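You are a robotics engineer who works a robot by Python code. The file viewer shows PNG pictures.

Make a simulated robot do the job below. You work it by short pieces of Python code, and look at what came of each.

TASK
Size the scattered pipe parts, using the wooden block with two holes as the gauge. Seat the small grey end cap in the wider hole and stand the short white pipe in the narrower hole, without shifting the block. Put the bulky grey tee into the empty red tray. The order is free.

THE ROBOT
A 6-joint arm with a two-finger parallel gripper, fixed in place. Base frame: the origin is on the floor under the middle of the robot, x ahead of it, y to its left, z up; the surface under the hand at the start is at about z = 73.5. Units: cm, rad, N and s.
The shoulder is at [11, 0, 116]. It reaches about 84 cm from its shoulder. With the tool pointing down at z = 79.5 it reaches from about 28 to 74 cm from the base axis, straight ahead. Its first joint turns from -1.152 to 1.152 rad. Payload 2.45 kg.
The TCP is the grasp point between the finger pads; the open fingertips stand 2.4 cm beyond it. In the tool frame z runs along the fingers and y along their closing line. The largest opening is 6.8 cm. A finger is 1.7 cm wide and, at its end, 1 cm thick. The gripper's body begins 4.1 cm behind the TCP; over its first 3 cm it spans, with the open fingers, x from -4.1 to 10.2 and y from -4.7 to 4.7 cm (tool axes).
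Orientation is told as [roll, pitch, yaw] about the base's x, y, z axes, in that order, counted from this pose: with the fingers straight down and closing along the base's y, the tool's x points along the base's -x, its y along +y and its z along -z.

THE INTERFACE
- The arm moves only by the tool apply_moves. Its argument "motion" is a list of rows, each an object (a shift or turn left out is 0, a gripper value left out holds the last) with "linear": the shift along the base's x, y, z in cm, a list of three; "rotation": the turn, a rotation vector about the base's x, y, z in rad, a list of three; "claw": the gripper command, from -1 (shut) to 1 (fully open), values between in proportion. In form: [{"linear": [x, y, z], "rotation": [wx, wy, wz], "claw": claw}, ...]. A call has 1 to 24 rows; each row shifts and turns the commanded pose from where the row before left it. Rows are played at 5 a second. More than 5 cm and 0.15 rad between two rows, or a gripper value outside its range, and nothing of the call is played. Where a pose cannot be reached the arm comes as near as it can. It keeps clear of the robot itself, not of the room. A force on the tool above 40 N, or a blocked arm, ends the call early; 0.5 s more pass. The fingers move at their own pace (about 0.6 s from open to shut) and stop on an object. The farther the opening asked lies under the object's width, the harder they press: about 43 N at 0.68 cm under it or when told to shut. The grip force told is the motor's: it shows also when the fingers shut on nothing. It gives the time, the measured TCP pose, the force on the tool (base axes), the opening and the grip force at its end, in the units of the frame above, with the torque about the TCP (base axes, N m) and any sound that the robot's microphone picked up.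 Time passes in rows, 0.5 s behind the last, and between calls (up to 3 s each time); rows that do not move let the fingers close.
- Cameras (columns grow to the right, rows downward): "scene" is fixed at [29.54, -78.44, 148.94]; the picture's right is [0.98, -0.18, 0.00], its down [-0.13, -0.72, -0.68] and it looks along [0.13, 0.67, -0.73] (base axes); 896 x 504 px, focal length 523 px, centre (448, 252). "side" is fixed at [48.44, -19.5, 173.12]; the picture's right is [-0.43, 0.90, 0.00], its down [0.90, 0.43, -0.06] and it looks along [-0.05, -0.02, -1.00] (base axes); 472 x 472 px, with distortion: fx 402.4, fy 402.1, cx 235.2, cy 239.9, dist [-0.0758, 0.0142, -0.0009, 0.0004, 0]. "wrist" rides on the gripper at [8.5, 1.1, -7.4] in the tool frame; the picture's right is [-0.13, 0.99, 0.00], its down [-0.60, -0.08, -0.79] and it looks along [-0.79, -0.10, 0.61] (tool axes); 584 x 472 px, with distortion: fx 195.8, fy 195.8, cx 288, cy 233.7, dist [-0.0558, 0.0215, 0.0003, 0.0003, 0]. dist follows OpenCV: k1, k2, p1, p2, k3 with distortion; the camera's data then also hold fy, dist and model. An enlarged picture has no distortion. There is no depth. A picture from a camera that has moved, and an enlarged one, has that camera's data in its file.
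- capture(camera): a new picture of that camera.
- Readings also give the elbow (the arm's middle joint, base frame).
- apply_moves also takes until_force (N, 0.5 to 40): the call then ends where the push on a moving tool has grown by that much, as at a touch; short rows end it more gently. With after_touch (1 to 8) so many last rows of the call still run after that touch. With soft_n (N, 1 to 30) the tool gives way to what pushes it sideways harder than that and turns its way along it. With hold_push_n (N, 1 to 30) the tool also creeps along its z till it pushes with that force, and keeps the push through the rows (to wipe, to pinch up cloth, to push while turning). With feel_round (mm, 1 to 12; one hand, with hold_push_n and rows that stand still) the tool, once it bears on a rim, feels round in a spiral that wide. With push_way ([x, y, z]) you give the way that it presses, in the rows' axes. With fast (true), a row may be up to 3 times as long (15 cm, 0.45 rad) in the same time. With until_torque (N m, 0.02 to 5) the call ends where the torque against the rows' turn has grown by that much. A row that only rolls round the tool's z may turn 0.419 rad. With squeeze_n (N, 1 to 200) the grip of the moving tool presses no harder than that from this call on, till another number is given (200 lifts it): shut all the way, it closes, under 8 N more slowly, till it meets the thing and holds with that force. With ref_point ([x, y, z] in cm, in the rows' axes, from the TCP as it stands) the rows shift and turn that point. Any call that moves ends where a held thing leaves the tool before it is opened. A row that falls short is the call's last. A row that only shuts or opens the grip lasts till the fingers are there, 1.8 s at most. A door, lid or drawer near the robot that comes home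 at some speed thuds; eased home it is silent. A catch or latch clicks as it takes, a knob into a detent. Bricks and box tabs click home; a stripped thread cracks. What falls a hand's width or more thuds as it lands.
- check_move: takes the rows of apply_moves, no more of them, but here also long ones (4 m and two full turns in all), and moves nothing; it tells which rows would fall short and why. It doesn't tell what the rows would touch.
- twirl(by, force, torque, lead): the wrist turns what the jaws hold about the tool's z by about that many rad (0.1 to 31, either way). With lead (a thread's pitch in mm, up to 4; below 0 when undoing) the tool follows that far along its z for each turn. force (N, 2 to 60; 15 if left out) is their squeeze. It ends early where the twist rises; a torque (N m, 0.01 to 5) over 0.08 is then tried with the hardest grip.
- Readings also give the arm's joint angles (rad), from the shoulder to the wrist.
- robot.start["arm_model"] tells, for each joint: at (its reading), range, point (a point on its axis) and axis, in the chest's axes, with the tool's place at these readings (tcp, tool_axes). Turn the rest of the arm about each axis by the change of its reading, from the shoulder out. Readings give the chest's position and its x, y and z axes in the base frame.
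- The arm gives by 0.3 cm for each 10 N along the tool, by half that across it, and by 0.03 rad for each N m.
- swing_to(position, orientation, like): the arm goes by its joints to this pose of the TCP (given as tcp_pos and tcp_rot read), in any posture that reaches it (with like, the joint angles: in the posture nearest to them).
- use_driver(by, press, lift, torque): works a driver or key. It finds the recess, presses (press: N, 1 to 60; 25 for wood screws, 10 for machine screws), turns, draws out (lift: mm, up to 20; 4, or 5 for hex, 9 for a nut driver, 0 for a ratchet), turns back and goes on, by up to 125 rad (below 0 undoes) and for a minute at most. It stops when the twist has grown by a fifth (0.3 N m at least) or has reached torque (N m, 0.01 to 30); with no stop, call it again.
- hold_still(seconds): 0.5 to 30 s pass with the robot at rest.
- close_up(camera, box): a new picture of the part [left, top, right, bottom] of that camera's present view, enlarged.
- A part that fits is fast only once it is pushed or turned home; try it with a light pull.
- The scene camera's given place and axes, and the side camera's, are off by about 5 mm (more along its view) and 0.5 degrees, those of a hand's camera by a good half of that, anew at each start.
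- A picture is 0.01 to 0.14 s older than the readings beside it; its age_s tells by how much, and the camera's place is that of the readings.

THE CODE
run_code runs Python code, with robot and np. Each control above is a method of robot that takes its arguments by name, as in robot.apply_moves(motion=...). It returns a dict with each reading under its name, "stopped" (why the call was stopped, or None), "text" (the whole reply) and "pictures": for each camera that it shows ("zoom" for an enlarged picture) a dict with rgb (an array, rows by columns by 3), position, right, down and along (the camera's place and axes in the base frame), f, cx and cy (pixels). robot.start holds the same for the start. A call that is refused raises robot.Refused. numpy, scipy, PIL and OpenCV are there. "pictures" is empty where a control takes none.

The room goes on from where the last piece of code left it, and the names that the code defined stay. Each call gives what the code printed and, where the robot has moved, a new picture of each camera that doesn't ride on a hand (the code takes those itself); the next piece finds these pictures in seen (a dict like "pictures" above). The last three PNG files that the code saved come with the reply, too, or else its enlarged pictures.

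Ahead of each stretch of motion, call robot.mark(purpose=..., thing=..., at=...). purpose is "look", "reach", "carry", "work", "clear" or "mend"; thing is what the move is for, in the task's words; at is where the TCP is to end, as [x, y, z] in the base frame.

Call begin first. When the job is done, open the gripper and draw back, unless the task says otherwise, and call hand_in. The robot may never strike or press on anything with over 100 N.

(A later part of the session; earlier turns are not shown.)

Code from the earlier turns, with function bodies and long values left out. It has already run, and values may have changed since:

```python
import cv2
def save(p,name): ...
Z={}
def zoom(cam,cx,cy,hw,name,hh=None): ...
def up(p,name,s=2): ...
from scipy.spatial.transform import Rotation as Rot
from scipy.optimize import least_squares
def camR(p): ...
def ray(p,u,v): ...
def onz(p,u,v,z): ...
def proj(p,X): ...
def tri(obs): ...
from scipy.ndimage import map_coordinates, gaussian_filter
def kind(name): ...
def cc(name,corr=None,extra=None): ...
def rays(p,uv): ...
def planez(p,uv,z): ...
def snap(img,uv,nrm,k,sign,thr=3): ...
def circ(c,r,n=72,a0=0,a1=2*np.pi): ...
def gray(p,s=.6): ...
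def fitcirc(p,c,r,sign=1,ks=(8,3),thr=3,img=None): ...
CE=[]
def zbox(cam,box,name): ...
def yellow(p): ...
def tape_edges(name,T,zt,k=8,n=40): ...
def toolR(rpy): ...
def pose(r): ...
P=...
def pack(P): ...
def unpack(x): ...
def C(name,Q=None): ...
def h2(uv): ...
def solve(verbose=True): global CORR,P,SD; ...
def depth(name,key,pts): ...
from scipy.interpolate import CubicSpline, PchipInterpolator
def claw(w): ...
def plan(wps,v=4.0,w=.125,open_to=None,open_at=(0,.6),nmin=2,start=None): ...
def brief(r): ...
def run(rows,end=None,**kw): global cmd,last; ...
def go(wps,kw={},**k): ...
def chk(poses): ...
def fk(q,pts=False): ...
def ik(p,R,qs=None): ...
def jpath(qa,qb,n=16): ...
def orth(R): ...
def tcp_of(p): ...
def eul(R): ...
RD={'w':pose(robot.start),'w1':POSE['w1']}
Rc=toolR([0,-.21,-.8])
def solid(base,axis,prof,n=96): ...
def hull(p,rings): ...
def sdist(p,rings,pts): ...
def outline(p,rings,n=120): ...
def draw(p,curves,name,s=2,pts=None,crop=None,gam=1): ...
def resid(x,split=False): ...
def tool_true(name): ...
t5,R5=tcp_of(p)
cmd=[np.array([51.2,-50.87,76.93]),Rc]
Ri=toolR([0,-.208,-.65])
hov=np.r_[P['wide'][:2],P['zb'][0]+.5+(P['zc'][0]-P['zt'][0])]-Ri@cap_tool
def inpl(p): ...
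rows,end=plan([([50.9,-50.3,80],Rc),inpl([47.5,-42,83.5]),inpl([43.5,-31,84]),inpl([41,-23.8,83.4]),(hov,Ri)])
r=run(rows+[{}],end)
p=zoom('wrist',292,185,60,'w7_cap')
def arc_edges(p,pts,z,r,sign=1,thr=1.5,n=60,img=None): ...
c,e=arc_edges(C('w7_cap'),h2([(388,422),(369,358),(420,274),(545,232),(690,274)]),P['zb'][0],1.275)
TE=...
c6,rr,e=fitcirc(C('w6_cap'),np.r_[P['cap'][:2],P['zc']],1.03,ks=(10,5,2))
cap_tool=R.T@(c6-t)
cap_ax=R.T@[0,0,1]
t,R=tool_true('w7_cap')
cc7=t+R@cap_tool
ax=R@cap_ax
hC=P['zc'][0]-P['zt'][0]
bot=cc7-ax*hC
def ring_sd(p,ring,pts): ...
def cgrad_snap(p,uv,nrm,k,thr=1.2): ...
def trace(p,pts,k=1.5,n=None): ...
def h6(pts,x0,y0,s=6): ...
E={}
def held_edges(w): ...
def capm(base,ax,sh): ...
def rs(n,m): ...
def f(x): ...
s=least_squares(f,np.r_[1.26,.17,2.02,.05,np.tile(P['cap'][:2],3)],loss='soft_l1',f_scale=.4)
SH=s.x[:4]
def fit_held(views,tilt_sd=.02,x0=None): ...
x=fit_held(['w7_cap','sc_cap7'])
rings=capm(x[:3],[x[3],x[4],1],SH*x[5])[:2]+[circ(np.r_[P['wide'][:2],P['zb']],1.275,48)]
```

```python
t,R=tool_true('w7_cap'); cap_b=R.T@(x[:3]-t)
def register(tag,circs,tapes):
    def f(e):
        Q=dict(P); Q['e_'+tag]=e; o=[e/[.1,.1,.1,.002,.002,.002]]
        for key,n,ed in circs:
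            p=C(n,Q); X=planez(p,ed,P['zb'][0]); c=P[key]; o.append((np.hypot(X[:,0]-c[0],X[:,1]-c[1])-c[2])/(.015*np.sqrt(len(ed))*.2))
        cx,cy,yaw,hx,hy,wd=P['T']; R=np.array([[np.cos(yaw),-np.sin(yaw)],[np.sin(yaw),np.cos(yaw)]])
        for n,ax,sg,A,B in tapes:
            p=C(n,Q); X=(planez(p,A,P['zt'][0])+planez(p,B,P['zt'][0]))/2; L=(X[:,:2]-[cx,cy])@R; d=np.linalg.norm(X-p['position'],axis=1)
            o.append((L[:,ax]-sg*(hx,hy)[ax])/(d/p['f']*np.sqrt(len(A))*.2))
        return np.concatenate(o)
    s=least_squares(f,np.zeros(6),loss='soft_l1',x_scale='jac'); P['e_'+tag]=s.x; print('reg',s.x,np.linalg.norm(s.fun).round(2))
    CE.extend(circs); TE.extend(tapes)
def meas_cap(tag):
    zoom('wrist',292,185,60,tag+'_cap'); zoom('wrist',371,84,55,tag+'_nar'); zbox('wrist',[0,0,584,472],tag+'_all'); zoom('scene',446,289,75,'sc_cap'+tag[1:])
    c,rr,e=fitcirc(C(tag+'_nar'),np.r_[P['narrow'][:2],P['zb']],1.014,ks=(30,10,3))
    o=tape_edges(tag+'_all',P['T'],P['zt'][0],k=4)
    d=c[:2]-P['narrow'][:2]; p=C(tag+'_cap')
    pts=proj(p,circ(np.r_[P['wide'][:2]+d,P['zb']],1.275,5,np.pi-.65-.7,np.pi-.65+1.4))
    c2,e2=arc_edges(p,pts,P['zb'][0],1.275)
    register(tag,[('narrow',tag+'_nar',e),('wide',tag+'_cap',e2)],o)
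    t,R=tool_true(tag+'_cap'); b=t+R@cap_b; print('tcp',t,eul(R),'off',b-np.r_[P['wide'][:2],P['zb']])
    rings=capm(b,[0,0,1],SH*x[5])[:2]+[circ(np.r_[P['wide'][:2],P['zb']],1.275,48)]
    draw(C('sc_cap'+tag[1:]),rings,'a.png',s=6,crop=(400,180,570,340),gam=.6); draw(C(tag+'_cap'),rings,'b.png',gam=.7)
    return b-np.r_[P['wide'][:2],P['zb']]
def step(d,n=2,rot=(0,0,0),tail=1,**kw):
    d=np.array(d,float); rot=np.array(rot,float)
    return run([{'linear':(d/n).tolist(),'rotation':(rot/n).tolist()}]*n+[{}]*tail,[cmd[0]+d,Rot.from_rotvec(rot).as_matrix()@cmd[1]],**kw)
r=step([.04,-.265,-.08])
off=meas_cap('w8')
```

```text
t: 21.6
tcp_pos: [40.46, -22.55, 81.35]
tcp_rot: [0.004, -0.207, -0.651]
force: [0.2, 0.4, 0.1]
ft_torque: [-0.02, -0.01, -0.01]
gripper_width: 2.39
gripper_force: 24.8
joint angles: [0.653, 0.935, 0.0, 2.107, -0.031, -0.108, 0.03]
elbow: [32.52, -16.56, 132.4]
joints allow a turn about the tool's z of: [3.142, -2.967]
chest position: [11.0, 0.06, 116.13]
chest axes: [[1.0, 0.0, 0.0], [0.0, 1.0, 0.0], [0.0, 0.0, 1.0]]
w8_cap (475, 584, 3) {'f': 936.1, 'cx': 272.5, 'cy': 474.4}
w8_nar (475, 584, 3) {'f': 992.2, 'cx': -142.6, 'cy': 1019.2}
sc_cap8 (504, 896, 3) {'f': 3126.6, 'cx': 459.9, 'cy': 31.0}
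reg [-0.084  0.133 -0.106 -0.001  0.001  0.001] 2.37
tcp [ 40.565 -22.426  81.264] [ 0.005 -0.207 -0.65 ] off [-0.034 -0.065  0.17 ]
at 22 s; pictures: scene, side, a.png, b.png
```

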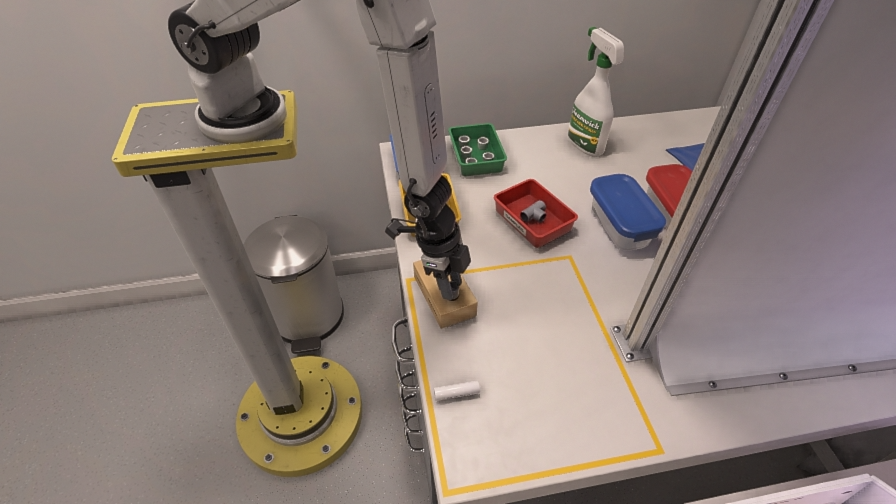

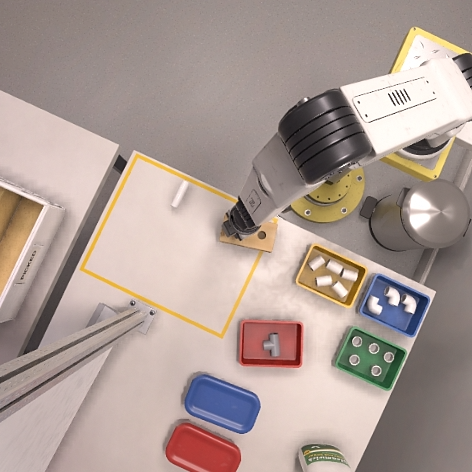

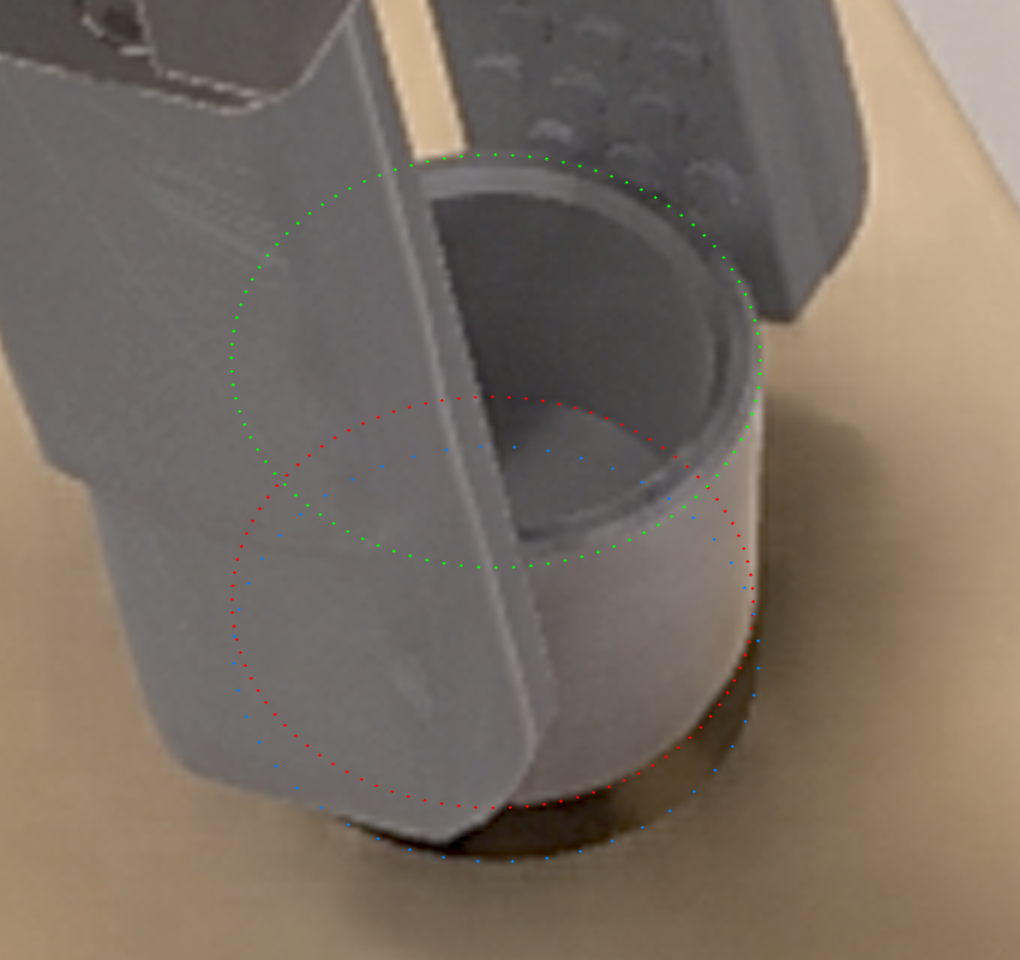

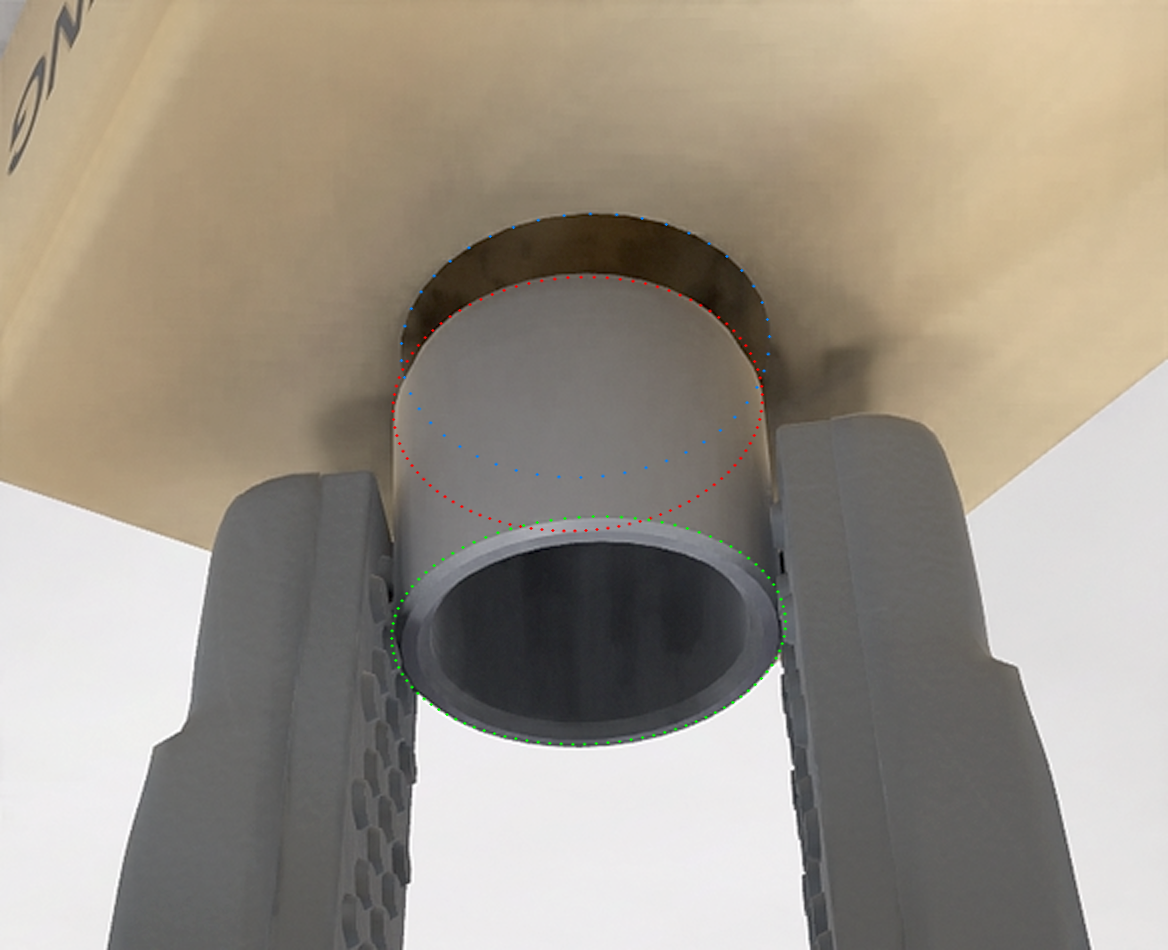

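```python
rows=[{'linear':[.025,.055,-.05]},{'linear':[0,0,-.1]}]+[{'linear':[0,0,-.143]}]*7
r=run(rows,[cmd[0]+[.025,.055,-1.15],cmd[1]],until_force=4)
p=zoom('wrist',292,185,60,'w9_cap'); up(p,'a.png'); print(tcp_of(p)[0])
save(zoom('scene',446,289,75,'sc_cap9'),'b.png')
```

```text
t: 22.9
tcp_pos: [40.51, -22.45, 81.26]
tcp_rot: [0.004, -0.207, -0.651]
force: [0.3, -0.5, -0.2]
ft_torque: [0.02, 0.01, 0.0]
gripper_width: 2.39
gripper_force: 25.5
joint angles: [0.651, 0.939, 0.0, 2.105, -0.028, -0.112, 0.028]
elbow: [32.75, -16.32, 132.45]
joints allow a turn about the tool's z of: [3.142, -2.967]
chest position: [11.0, 0.06, 116.13]
chest axes: [[1.0, 0.0, 0.0], [0.0, 1.0, 0.0], [0.0, 0.0, 1.0]]
stopped in row 4: the force on the tool changed by as much as was asked; the commanded pose now lies on the row's line, as far along as the tool got
w9_cap (475, 584, 3) {'f': 936.1, 'cx': 272.5, 'cy': 474.4}
[ 40.649 -22.415  81.138]
sc_cap9 (504, 896, 3) {'f': 3126.6, 'cx': 459.9, 'cy': 31.0}
at 23 s; pictures: scene, side, a.png, b.png
```

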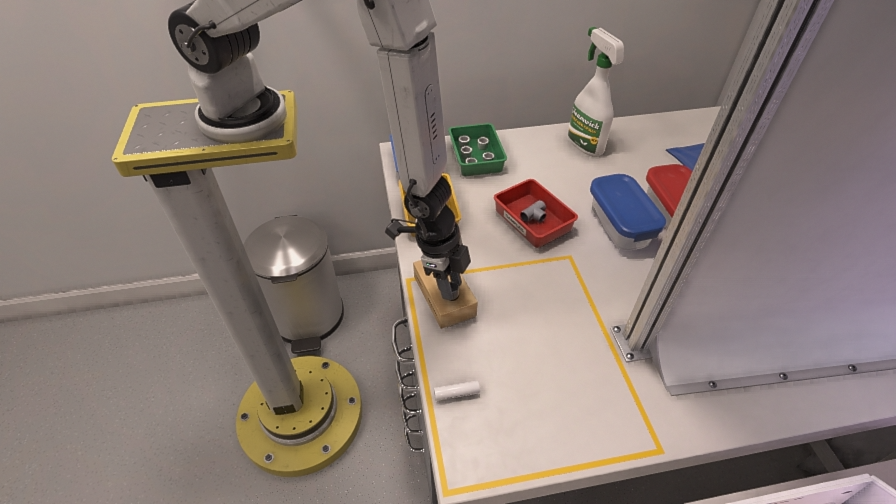

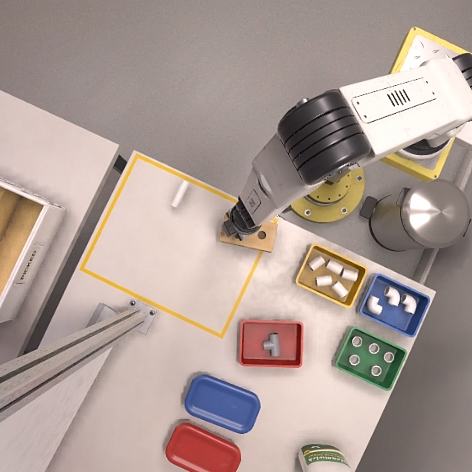

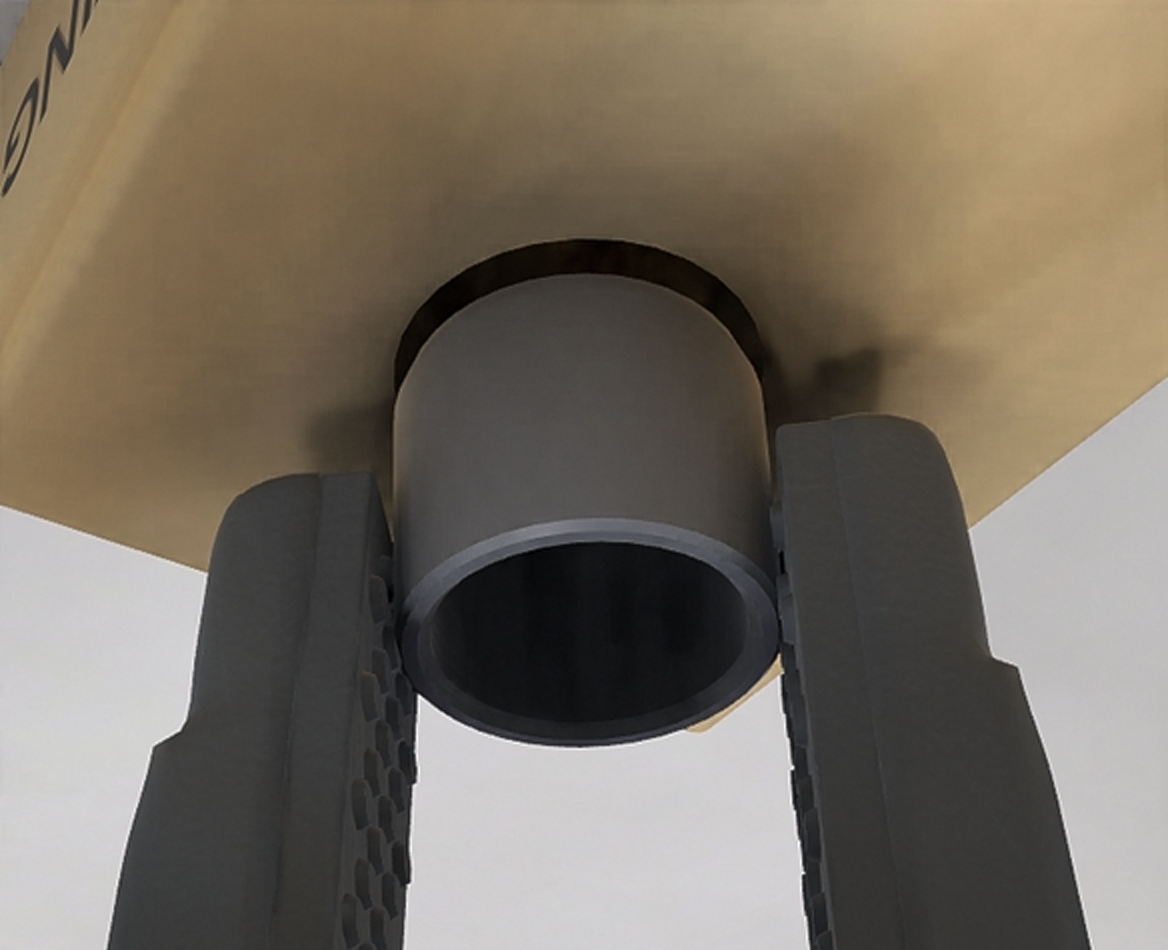

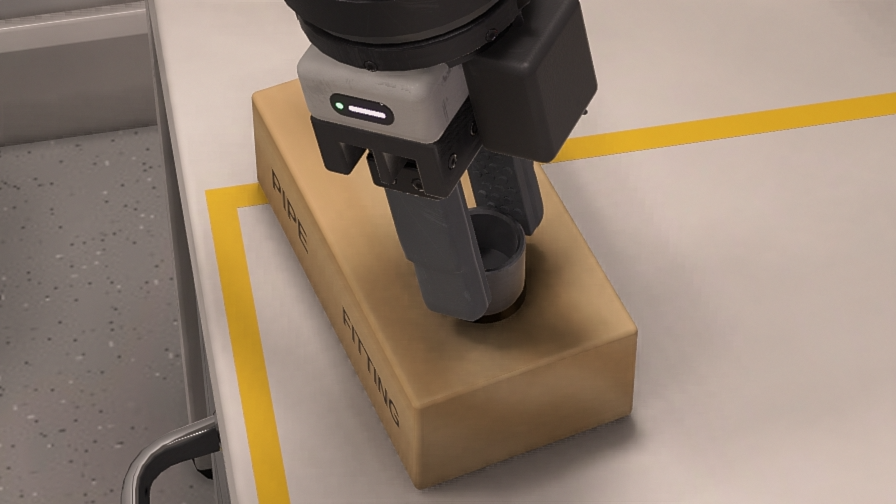

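```python
off=meas_cap('w9')
def blockshift(name,box=(380,395,650,500)):
    a=gray(Z['sc_block'])[box[1]:box[3],box[0]:box[2]].astype(np.float32); b=gray(Z[name])[box[1]:box[3],box[0]:box[2]].astype(np.float32)
    hp=lambda a:a-gaussian_filter(a,3)
    return cv2.findTransformECC(hp(a),hp(b),np.eye(2,3,dtype=np.float32),cv2.MOTION_TRANSLATION)[1][:,2]
print(blockshift('sc_cap8'),blockshift('sc_cap9'))
```

```text
w9_cap (475, 584, 3) {'f': 936.1, 'cx': 272.5, 'cy': 474.4}
w9_nar (475, 584, 3) {'f': 992.2, 'cx': -142.6, 'cy': 1019.2}
sc_cap9 (504, 896, 3) {'f': 3126.6, 'cx': 459.9, 'cy': 31.0}
reg [-0.093  0.067 -0.017  0.     0.001  0.   ] 1.67
tcp [ 40.555 -22.345  81.116] [ 0.005 -0.207 -0.651] off [-0.044  0.016  0.022]
[-0.007 -0.042] [0.068 0.136]
at 23 s; pictures: a.png, b.png
```

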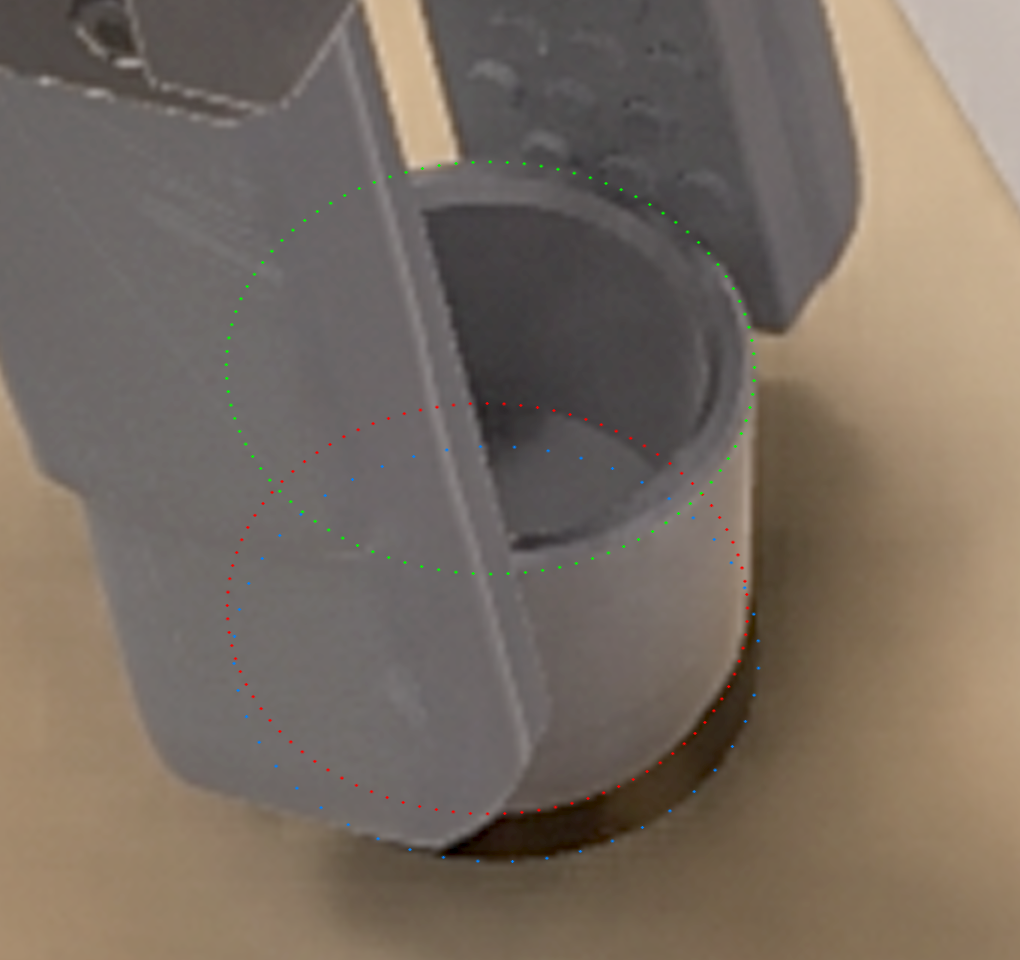

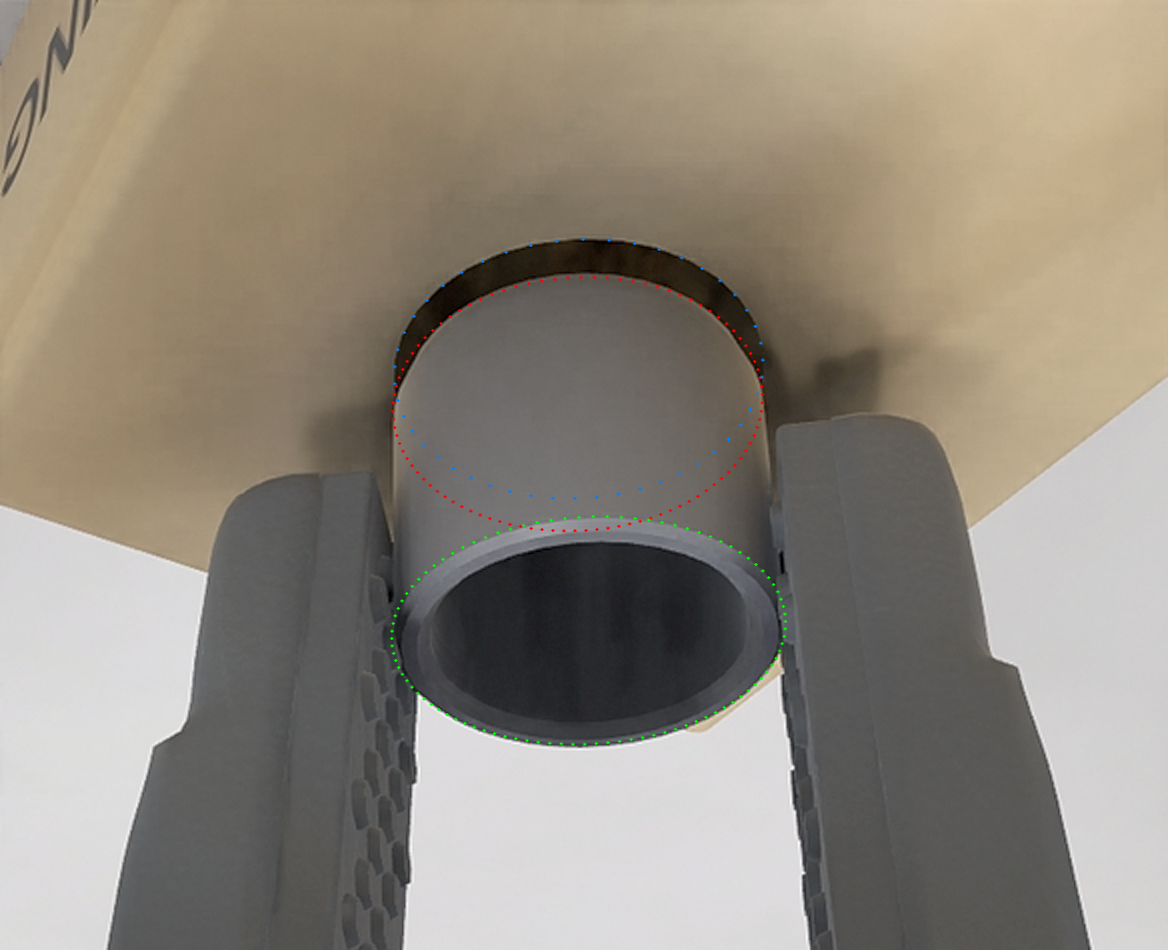

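```python
def side_dist(name,pts,key,n=20,k=1.5):
    p=C(name); e=trace(p,pts,k,n); d=rays(p,e)[:,:2]; d/=np.linalg.norm(d,axis=1)[:,None]; nr=np.c_[d[:,1],-d[:,0]]
    return np.median(nr@(p['position'][:2]-P[key][:2])),nr.mean(0)
def cap_sides(tag,xs=(755,750)):
    a,na=side_dist(tag+'_cap',h2([(393,430),(394,520)]),'wide'); b,nb=side_dist(tag+'_cap',h2([(766,420),(773,510)]),'wide')
    c,nc=side_dist('sc_cap'+tag[1:],h6([(xs[0],410),(xs[1],620)],400,180),'wide')
    print(a,na,b,nb,c,nc); print('x,y,r',np.linalg.solve(np.array([[*na,-1],[*nb,1],[*nc,1]]),[a,b,c]))
cap_sides('w9')
```

```text
1.2790178098665572 [-0.755 -0.655] -1.2496507757435955 [-0.569 -0.822] 1.2175238875411618 [ 0.975 -0.222]
x,y,r [ 2.464 -2.229 -1.68 ]
at 23 s; pictures: none, as the robot has not moved
```

```python
def cap_sides(tag,xs=(755,750)):
    a,na=side_dist(tag+'_cap',h2([(393,430),(394,520)]),'wide'); b,nb=side_dist(tag+'_cap',h2([(766,420),(773,510)]),'wide')
    c,nc=side_dist('sc_cap'+tag[1:],h6([(xs[0],410),(xs[1],620)],400,180),'wide',k=2)
    print('x,y,r',np.linalg.solve(np.array([[*na,1],[*nb,-1],[*nc,1]]),[a,b,c]))
cmd=[np.array([40.555,-22.345,81.116]),Ri]
r=step([.038,-.015,0],n=1)
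off=meas_cap('w10'); cap_sides('w10',(760,755))
```

```text
t: 23.3
tcp_pos: [40.59, -22.55, 81.13]
tcp_rot: [0.003, -0.207, -0.652]
force: [-0.6, 0.0, 0.3]
ft_torque: [0.0, -0.04, 0.04]
gripper_width: 2.39
gripper_force: 25.1
joint angles: [0.651, 0.939, 0.0, 2.103, -0.024, -0.11, 0.026]
elbow: [32.75, -16.32, 132.45]
joints allow a turn about the tool's z of: [3.142, -2.967]
chest position: [11.0, 0.06, 116.13]
chest axes: [[1.0, 0.0, 0.0], [0.0, 1.0, 0.0], [0.0, 0.0, 1.0]]
w10_cap (475, 584, 3) {'f': 936.1, 'cx': 272.5, 'cy': 474.4}
w10_nar (475, 584, 3) {'f': 992.2, 'cx': -142.6, 'cy': 1019.2}
sc_cap10 (504, 896, 3) {'f': 3126.6, 'cx': 459.9, 'cy': 31.0}
reg [-0.066  0.073 -0.079  0.     0.001 -0.   ] 1.83
tcp [ 40.646 -22.363  81.123] [ 0.005 -0.208 -0.651] off [ 0.051 -0.003  0.029]
x,y,r [0.024 0.023 1.254]
at 23 s; pictures: scene, side, a.png, b.png
```

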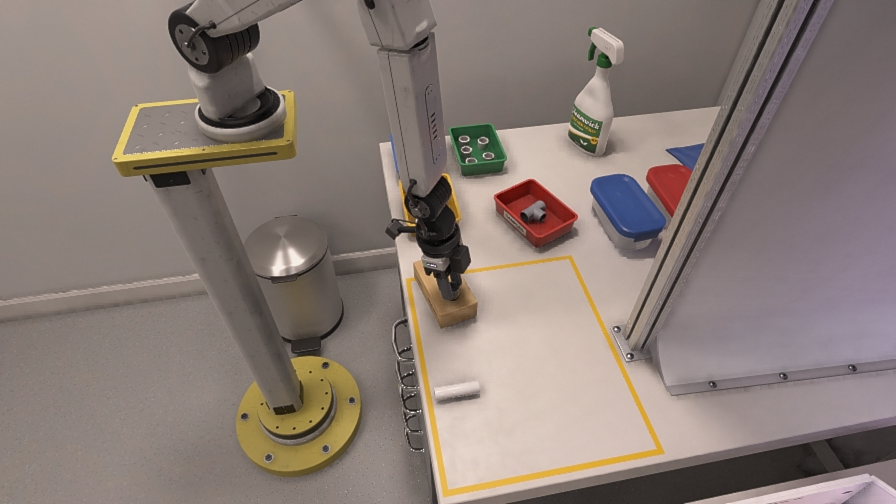

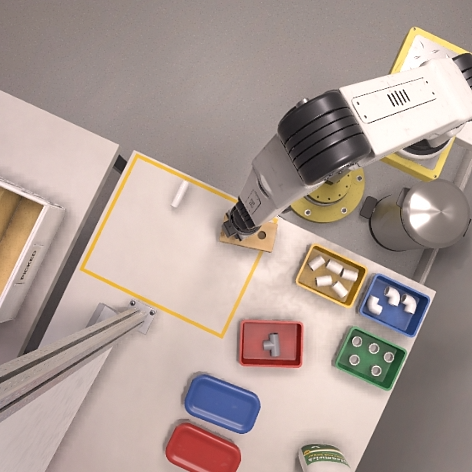

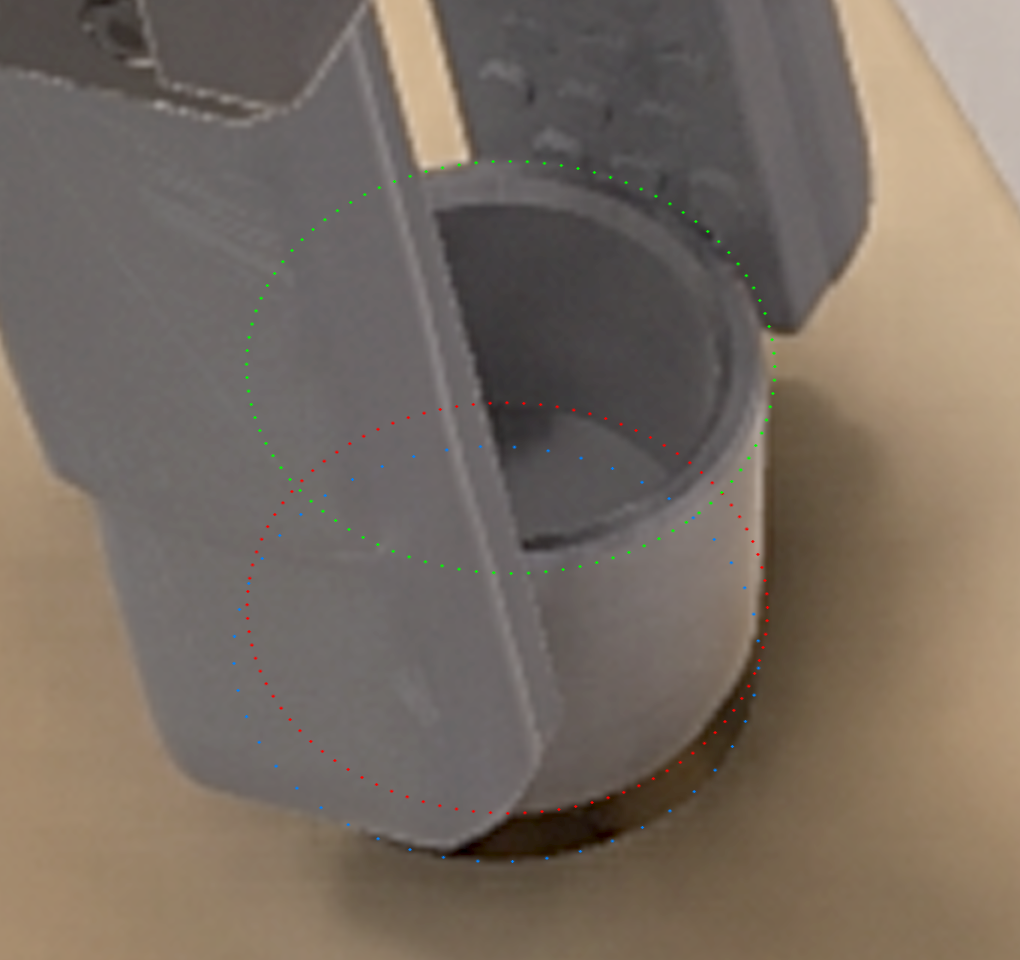

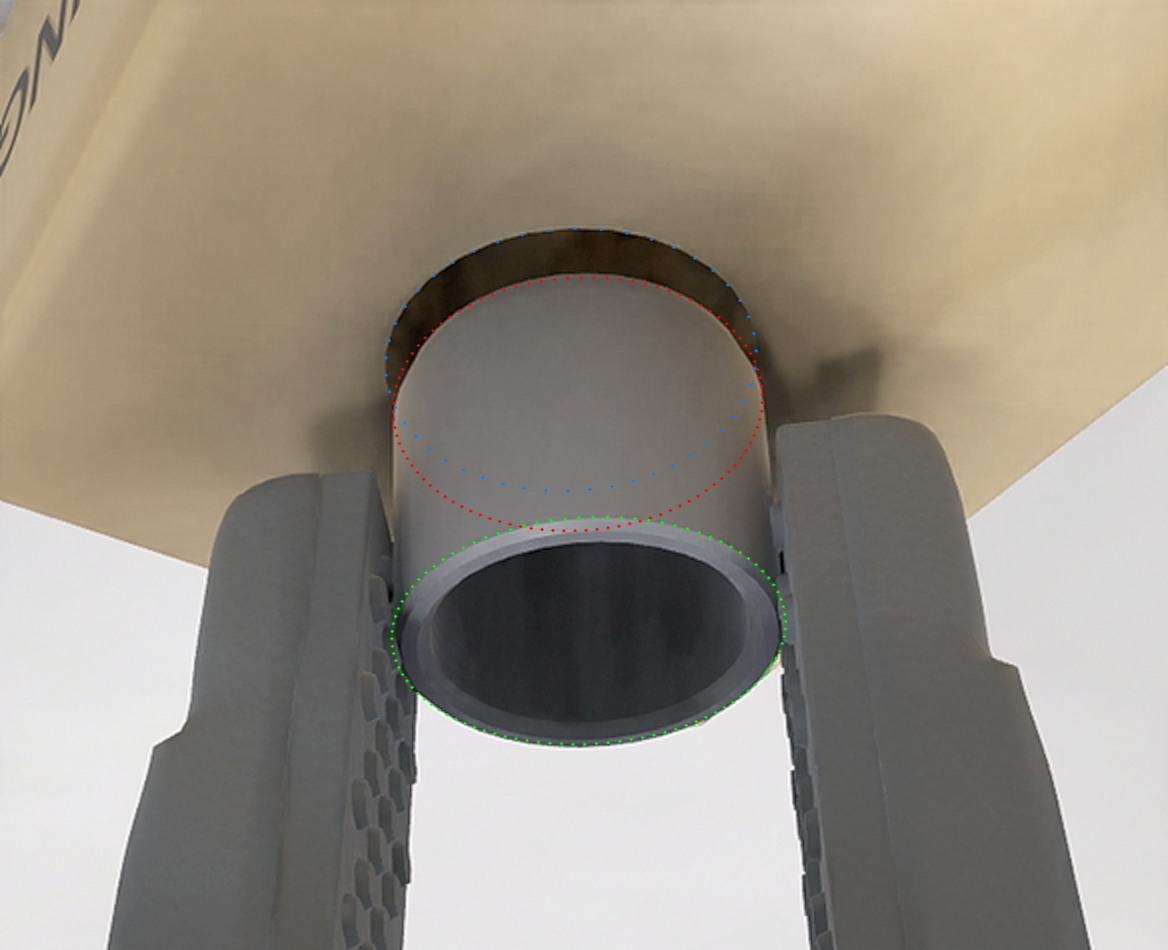

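```python
rows=[{'linear':[-.014,-.025,0]},{'linear':[0,0,-.04]},{'linear':[0,0,-.06]}]+[{'linear':[0,0,-.13]}]*7
r=run(rows,[cmd[0]+[-.014,-.025,-1.01],cmd[1]],until_force=5)
p=zoom('wrist',292,185,60,'w11_cap'); up(p,'a.png'); print(tcp_of(p)[0])
save(zoom('scene',446,289,75,'sc_cap11'),'b.png'); print(blockshift('sc_cap11'))
```

```text
t: 24.9
tcp_pos: [40.59, -22.54, 81.13]
tcp_rot: [0.003, -0.208, -0.651]
force: [-0.2, 0.0, 0.8]
ft_torque: [-0.01, -0.02, 0.04]
gripper_width: 2.39
gripper_force: 24.8
joint angles: [0.649, 0.939, 0.0, 2.103, -0.024, -0.11, 0.026]
elbow: [32.75, -16.32, 132.45]
joints allow a turn about the tool's z of: [3.142, -2.967]
chest position: [11.0, 0.06, 116.13]
chest axes: [[1.0, 0.0, 0.0], [0.0, 1.0, 0.0], [0.0, 0.0, 1.0]]
stopped in row 5: the force on the tool changed by as much as was asked; the commanded pose now lies on the row's line, as far along as the tool got
w11_cap (475, 584, 3) {'f': 936.1, 'cx': 272.5, 'cy': 474.4}
[ 40.72  -22.423  81.211]
sc_cap11 (504, 896, 3) {'f': 3126.6, 'cx': 459.9, 'cy': 31.0}
[0.093 0.096]
at 25 s; pictures: scene, side, a.png, b.png
```

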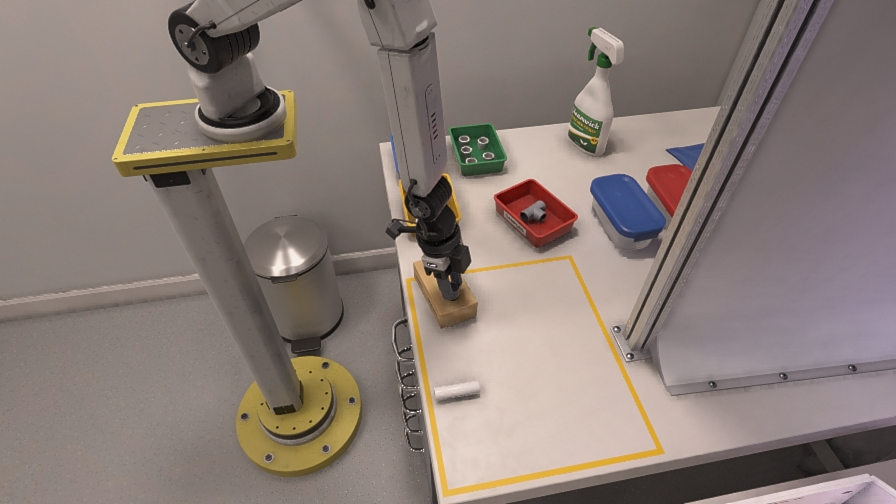

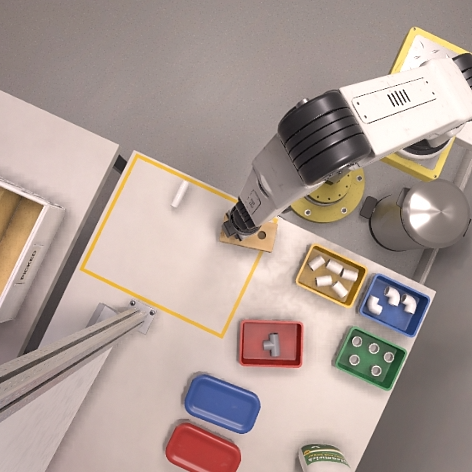

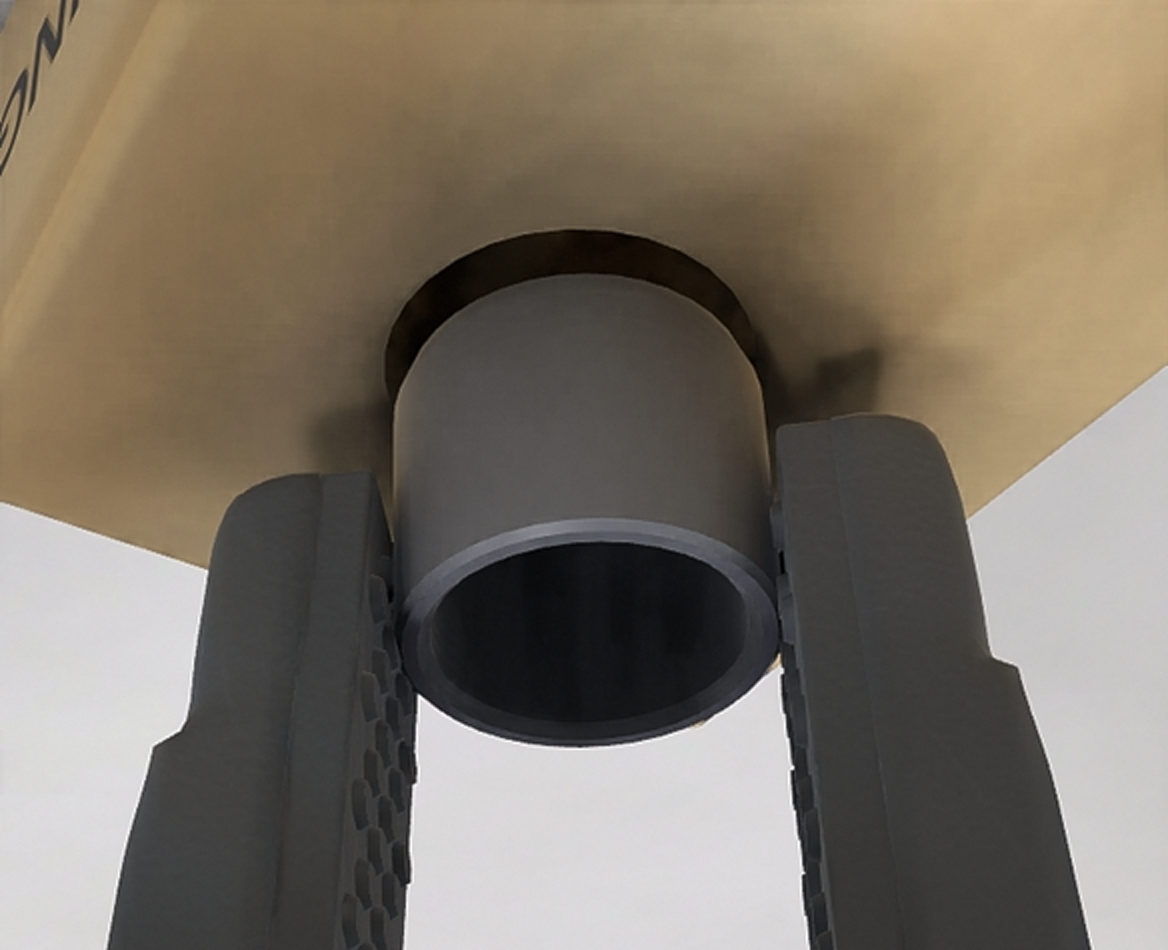

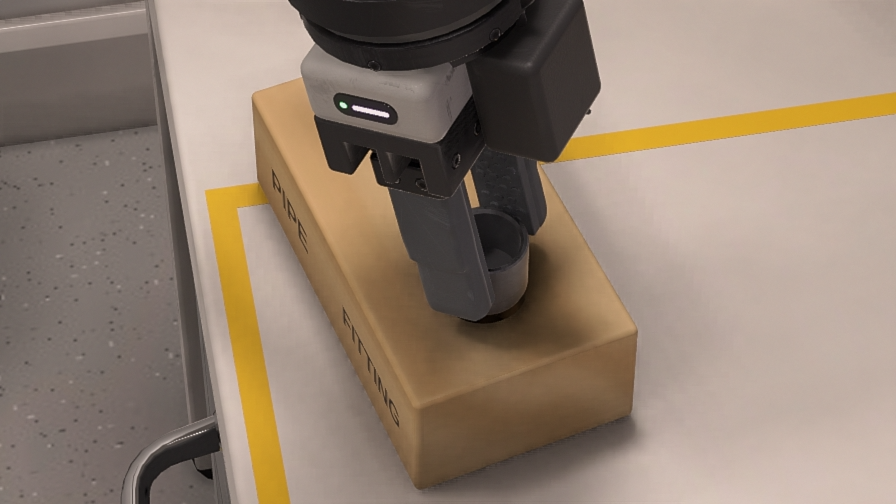

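```python
off=meas_cap('w11'); cap_sides('w11',(768,763)); cap_sides('w10',(768,763))
def shift(n1,n2,box):
    a=gray(Z[n1])[box[1]:box[3],box[0]:box[2]].astype(np.float32); b=gray(Z[n2])[box[1]:box[3],box[0]:box[2]].astype(np.float32)
    hp=lambda a:gaussian_filter(a,1)-gaussian_filter(a,6)
    return cv2.findTransformECC(hp(a),hp(b),np.eye(2,3,dtype=np.float32),cv2.MOTION_TRANSLATION)[1][:,2]
for n in ['sc_cap8','sc_cap10','sc_cap11']: print(n,shift('sc_cap9',n,(380,170,470,300)))
for n in ['sc_cap8','sc_cap9','sc_cap10','sc_cap11']: print(n,Z[n]['rgb'][262:272,520:533].astype(float).mean(0).T.round(0)[[0,2]])
print(Z['sc_block']['rgb'][286:292,520:533].astype(float).mean(0).T.round(0)[[0,2]])
```

```text
w11_cap (475, 584, 3) {'f': 936.1, 'cx': 272.5, 'cy': 474.4}
w11_nar (475, 584, 3) {'f': 992.2, 'cx': -142.6, 'cy': 1019.2}
sc_cap11 (504, 896, 3) {'f': 3126.6, 'cx': 459.9, 'cy': 31.0}
reg [-0.066  0.071 -0.079  0.     0.001 -0.   ] 1.79
tcp [ 40.647 -22.352  81.122] [ 0.005 -0.208 -0.651] off [0.052 0.007 0.028]
x,y,r [0.057 0.005 1.259]
x,y,r [0.023 0.024 1.254]
sc_cap8 [ 1.067 -1.816]
sc_cap10 [1.819 0.052]
sc_cap11 [ 3.303 -0.483]
sc_cap8 [[ 92.  95.  99. 107. 116. 132.  70.  43.  45.  46.  45.  46.  48.]
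 [ 69.  70.  71.  75.  81.  96.  38.  16.  20.  21.  21.  22.  22.]]
sc_cap9 [[ 92.  95. 101. 113. 125.  58.  41.  44.  44.  43.  43.  45.  48.]
 [ 65.  65.  67.  75.  88.  27.  15.  20.  20.  20.  19.  21.  22.]]
sc_cap10 [[ 89.  91.  95.  99. 106. 119. 128.  56.  36.  40.  40.  42.  44.]
 [ 68.  68.  70.  71.  74.  83.  94.  28.  12.  18.  18.  19.  21.]]
sc_cap11 [[ 88.  90.  92.  94.  97. 103. 112. 127.  73.  36.  37.  40.  42.]
 [ 70.  69.  70.  70.  69.  70.  76.  91.  43.  12.  16.  18.  20.]]
[[ 81.  82.  82.  83.  80.  86. 136. 180. 185. 188. 191. 198. 198.]
 [ 40.  40.  40.  40.  35.  32.  69. 100.  98.  99. 101. 107. 106.]]
at 25 s; pictures: a.png, b.png
```

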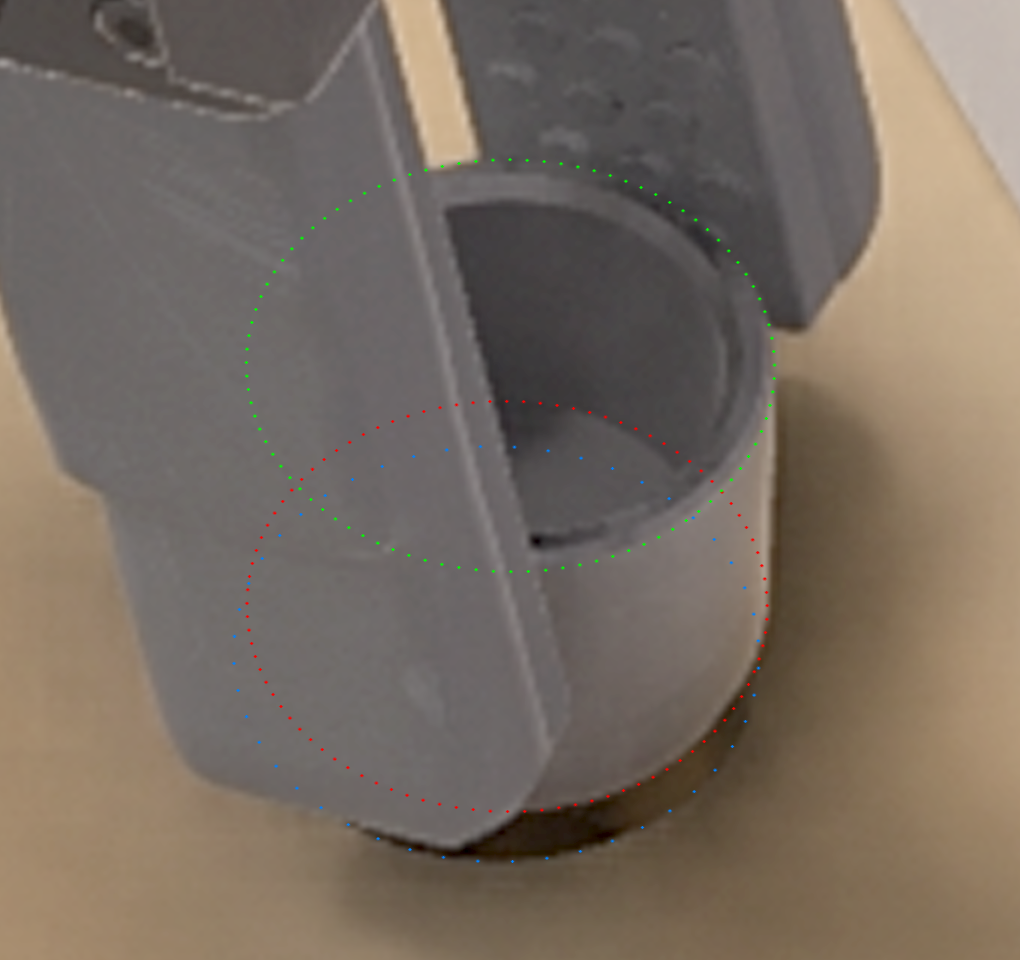

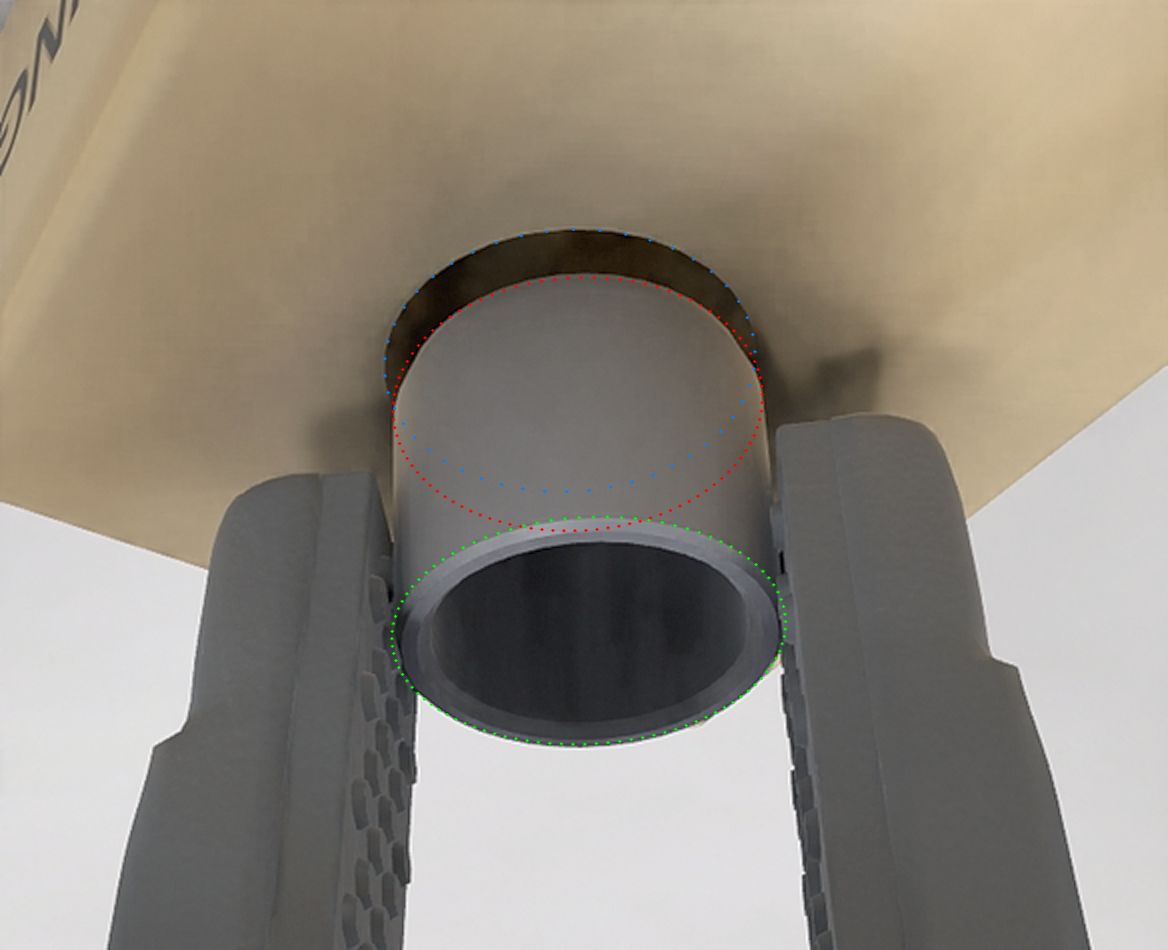

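```python
robot.mark(purpose='work',thing='small grey end cap',at=[40.6,-22.36,80.0])
r=run([{}]*6,None,hold_push_n=5,feel_round=1.5,push_way=[0,0,-1])
p=zoom('wrist',292,185,60,'w12_cap'); up(p,'a.png'); print(tcp_of(p)[0])
save(zoom('scene',446,289,75,'sc_cap12'),'b.png'); print(blockshift('sc_cap12'))
```

```text
t: 29.4
tcp_pos: [40.41, -22.2, 80.22]
tcp_rot: [-0.003, -0.207, -0.651]
force: [0.2, -0.6, 0.2]
mean force: [-0.37, 0.19, 3.42]
ft_torque: [0.01, 0.01, -0.01]
gripper_width: 2.39
gripper_force: 24.5
joint angles: [0.646, 0.97, 0.0, 2.093, 0.014, -0.127, -0.01]
elbow: [33.27, -16.79, 131.6]
joints allow a turn about the tool's z of: [2.967, -2.967]
the tool went since the first touch: [-0.14, 0.2, -0.97]
chest position: [11.0, 0.06, 116.13]
chest axes: [[1.0, 0.0, 0.0], [0.0, 1.0, 0.0], [0.0, 0.0, 1.0]]
stopped in row 6: it sank and bears again, or is held from two sides; the commanded pose is now the measured one
w12_cap (475, 584, 3) {'f': 936.1, 'cx': 272.5, 'cy': 474.4}
[ 40.502 -22.25   80.274]
sc_cap12 (504, 896, 3) {'f': 3126.6, 'cx': 459.9, 'cy': 31.0}
[-3.825 -5.274]
at 29 s; pictures: scene, side, a.png, b.png
```

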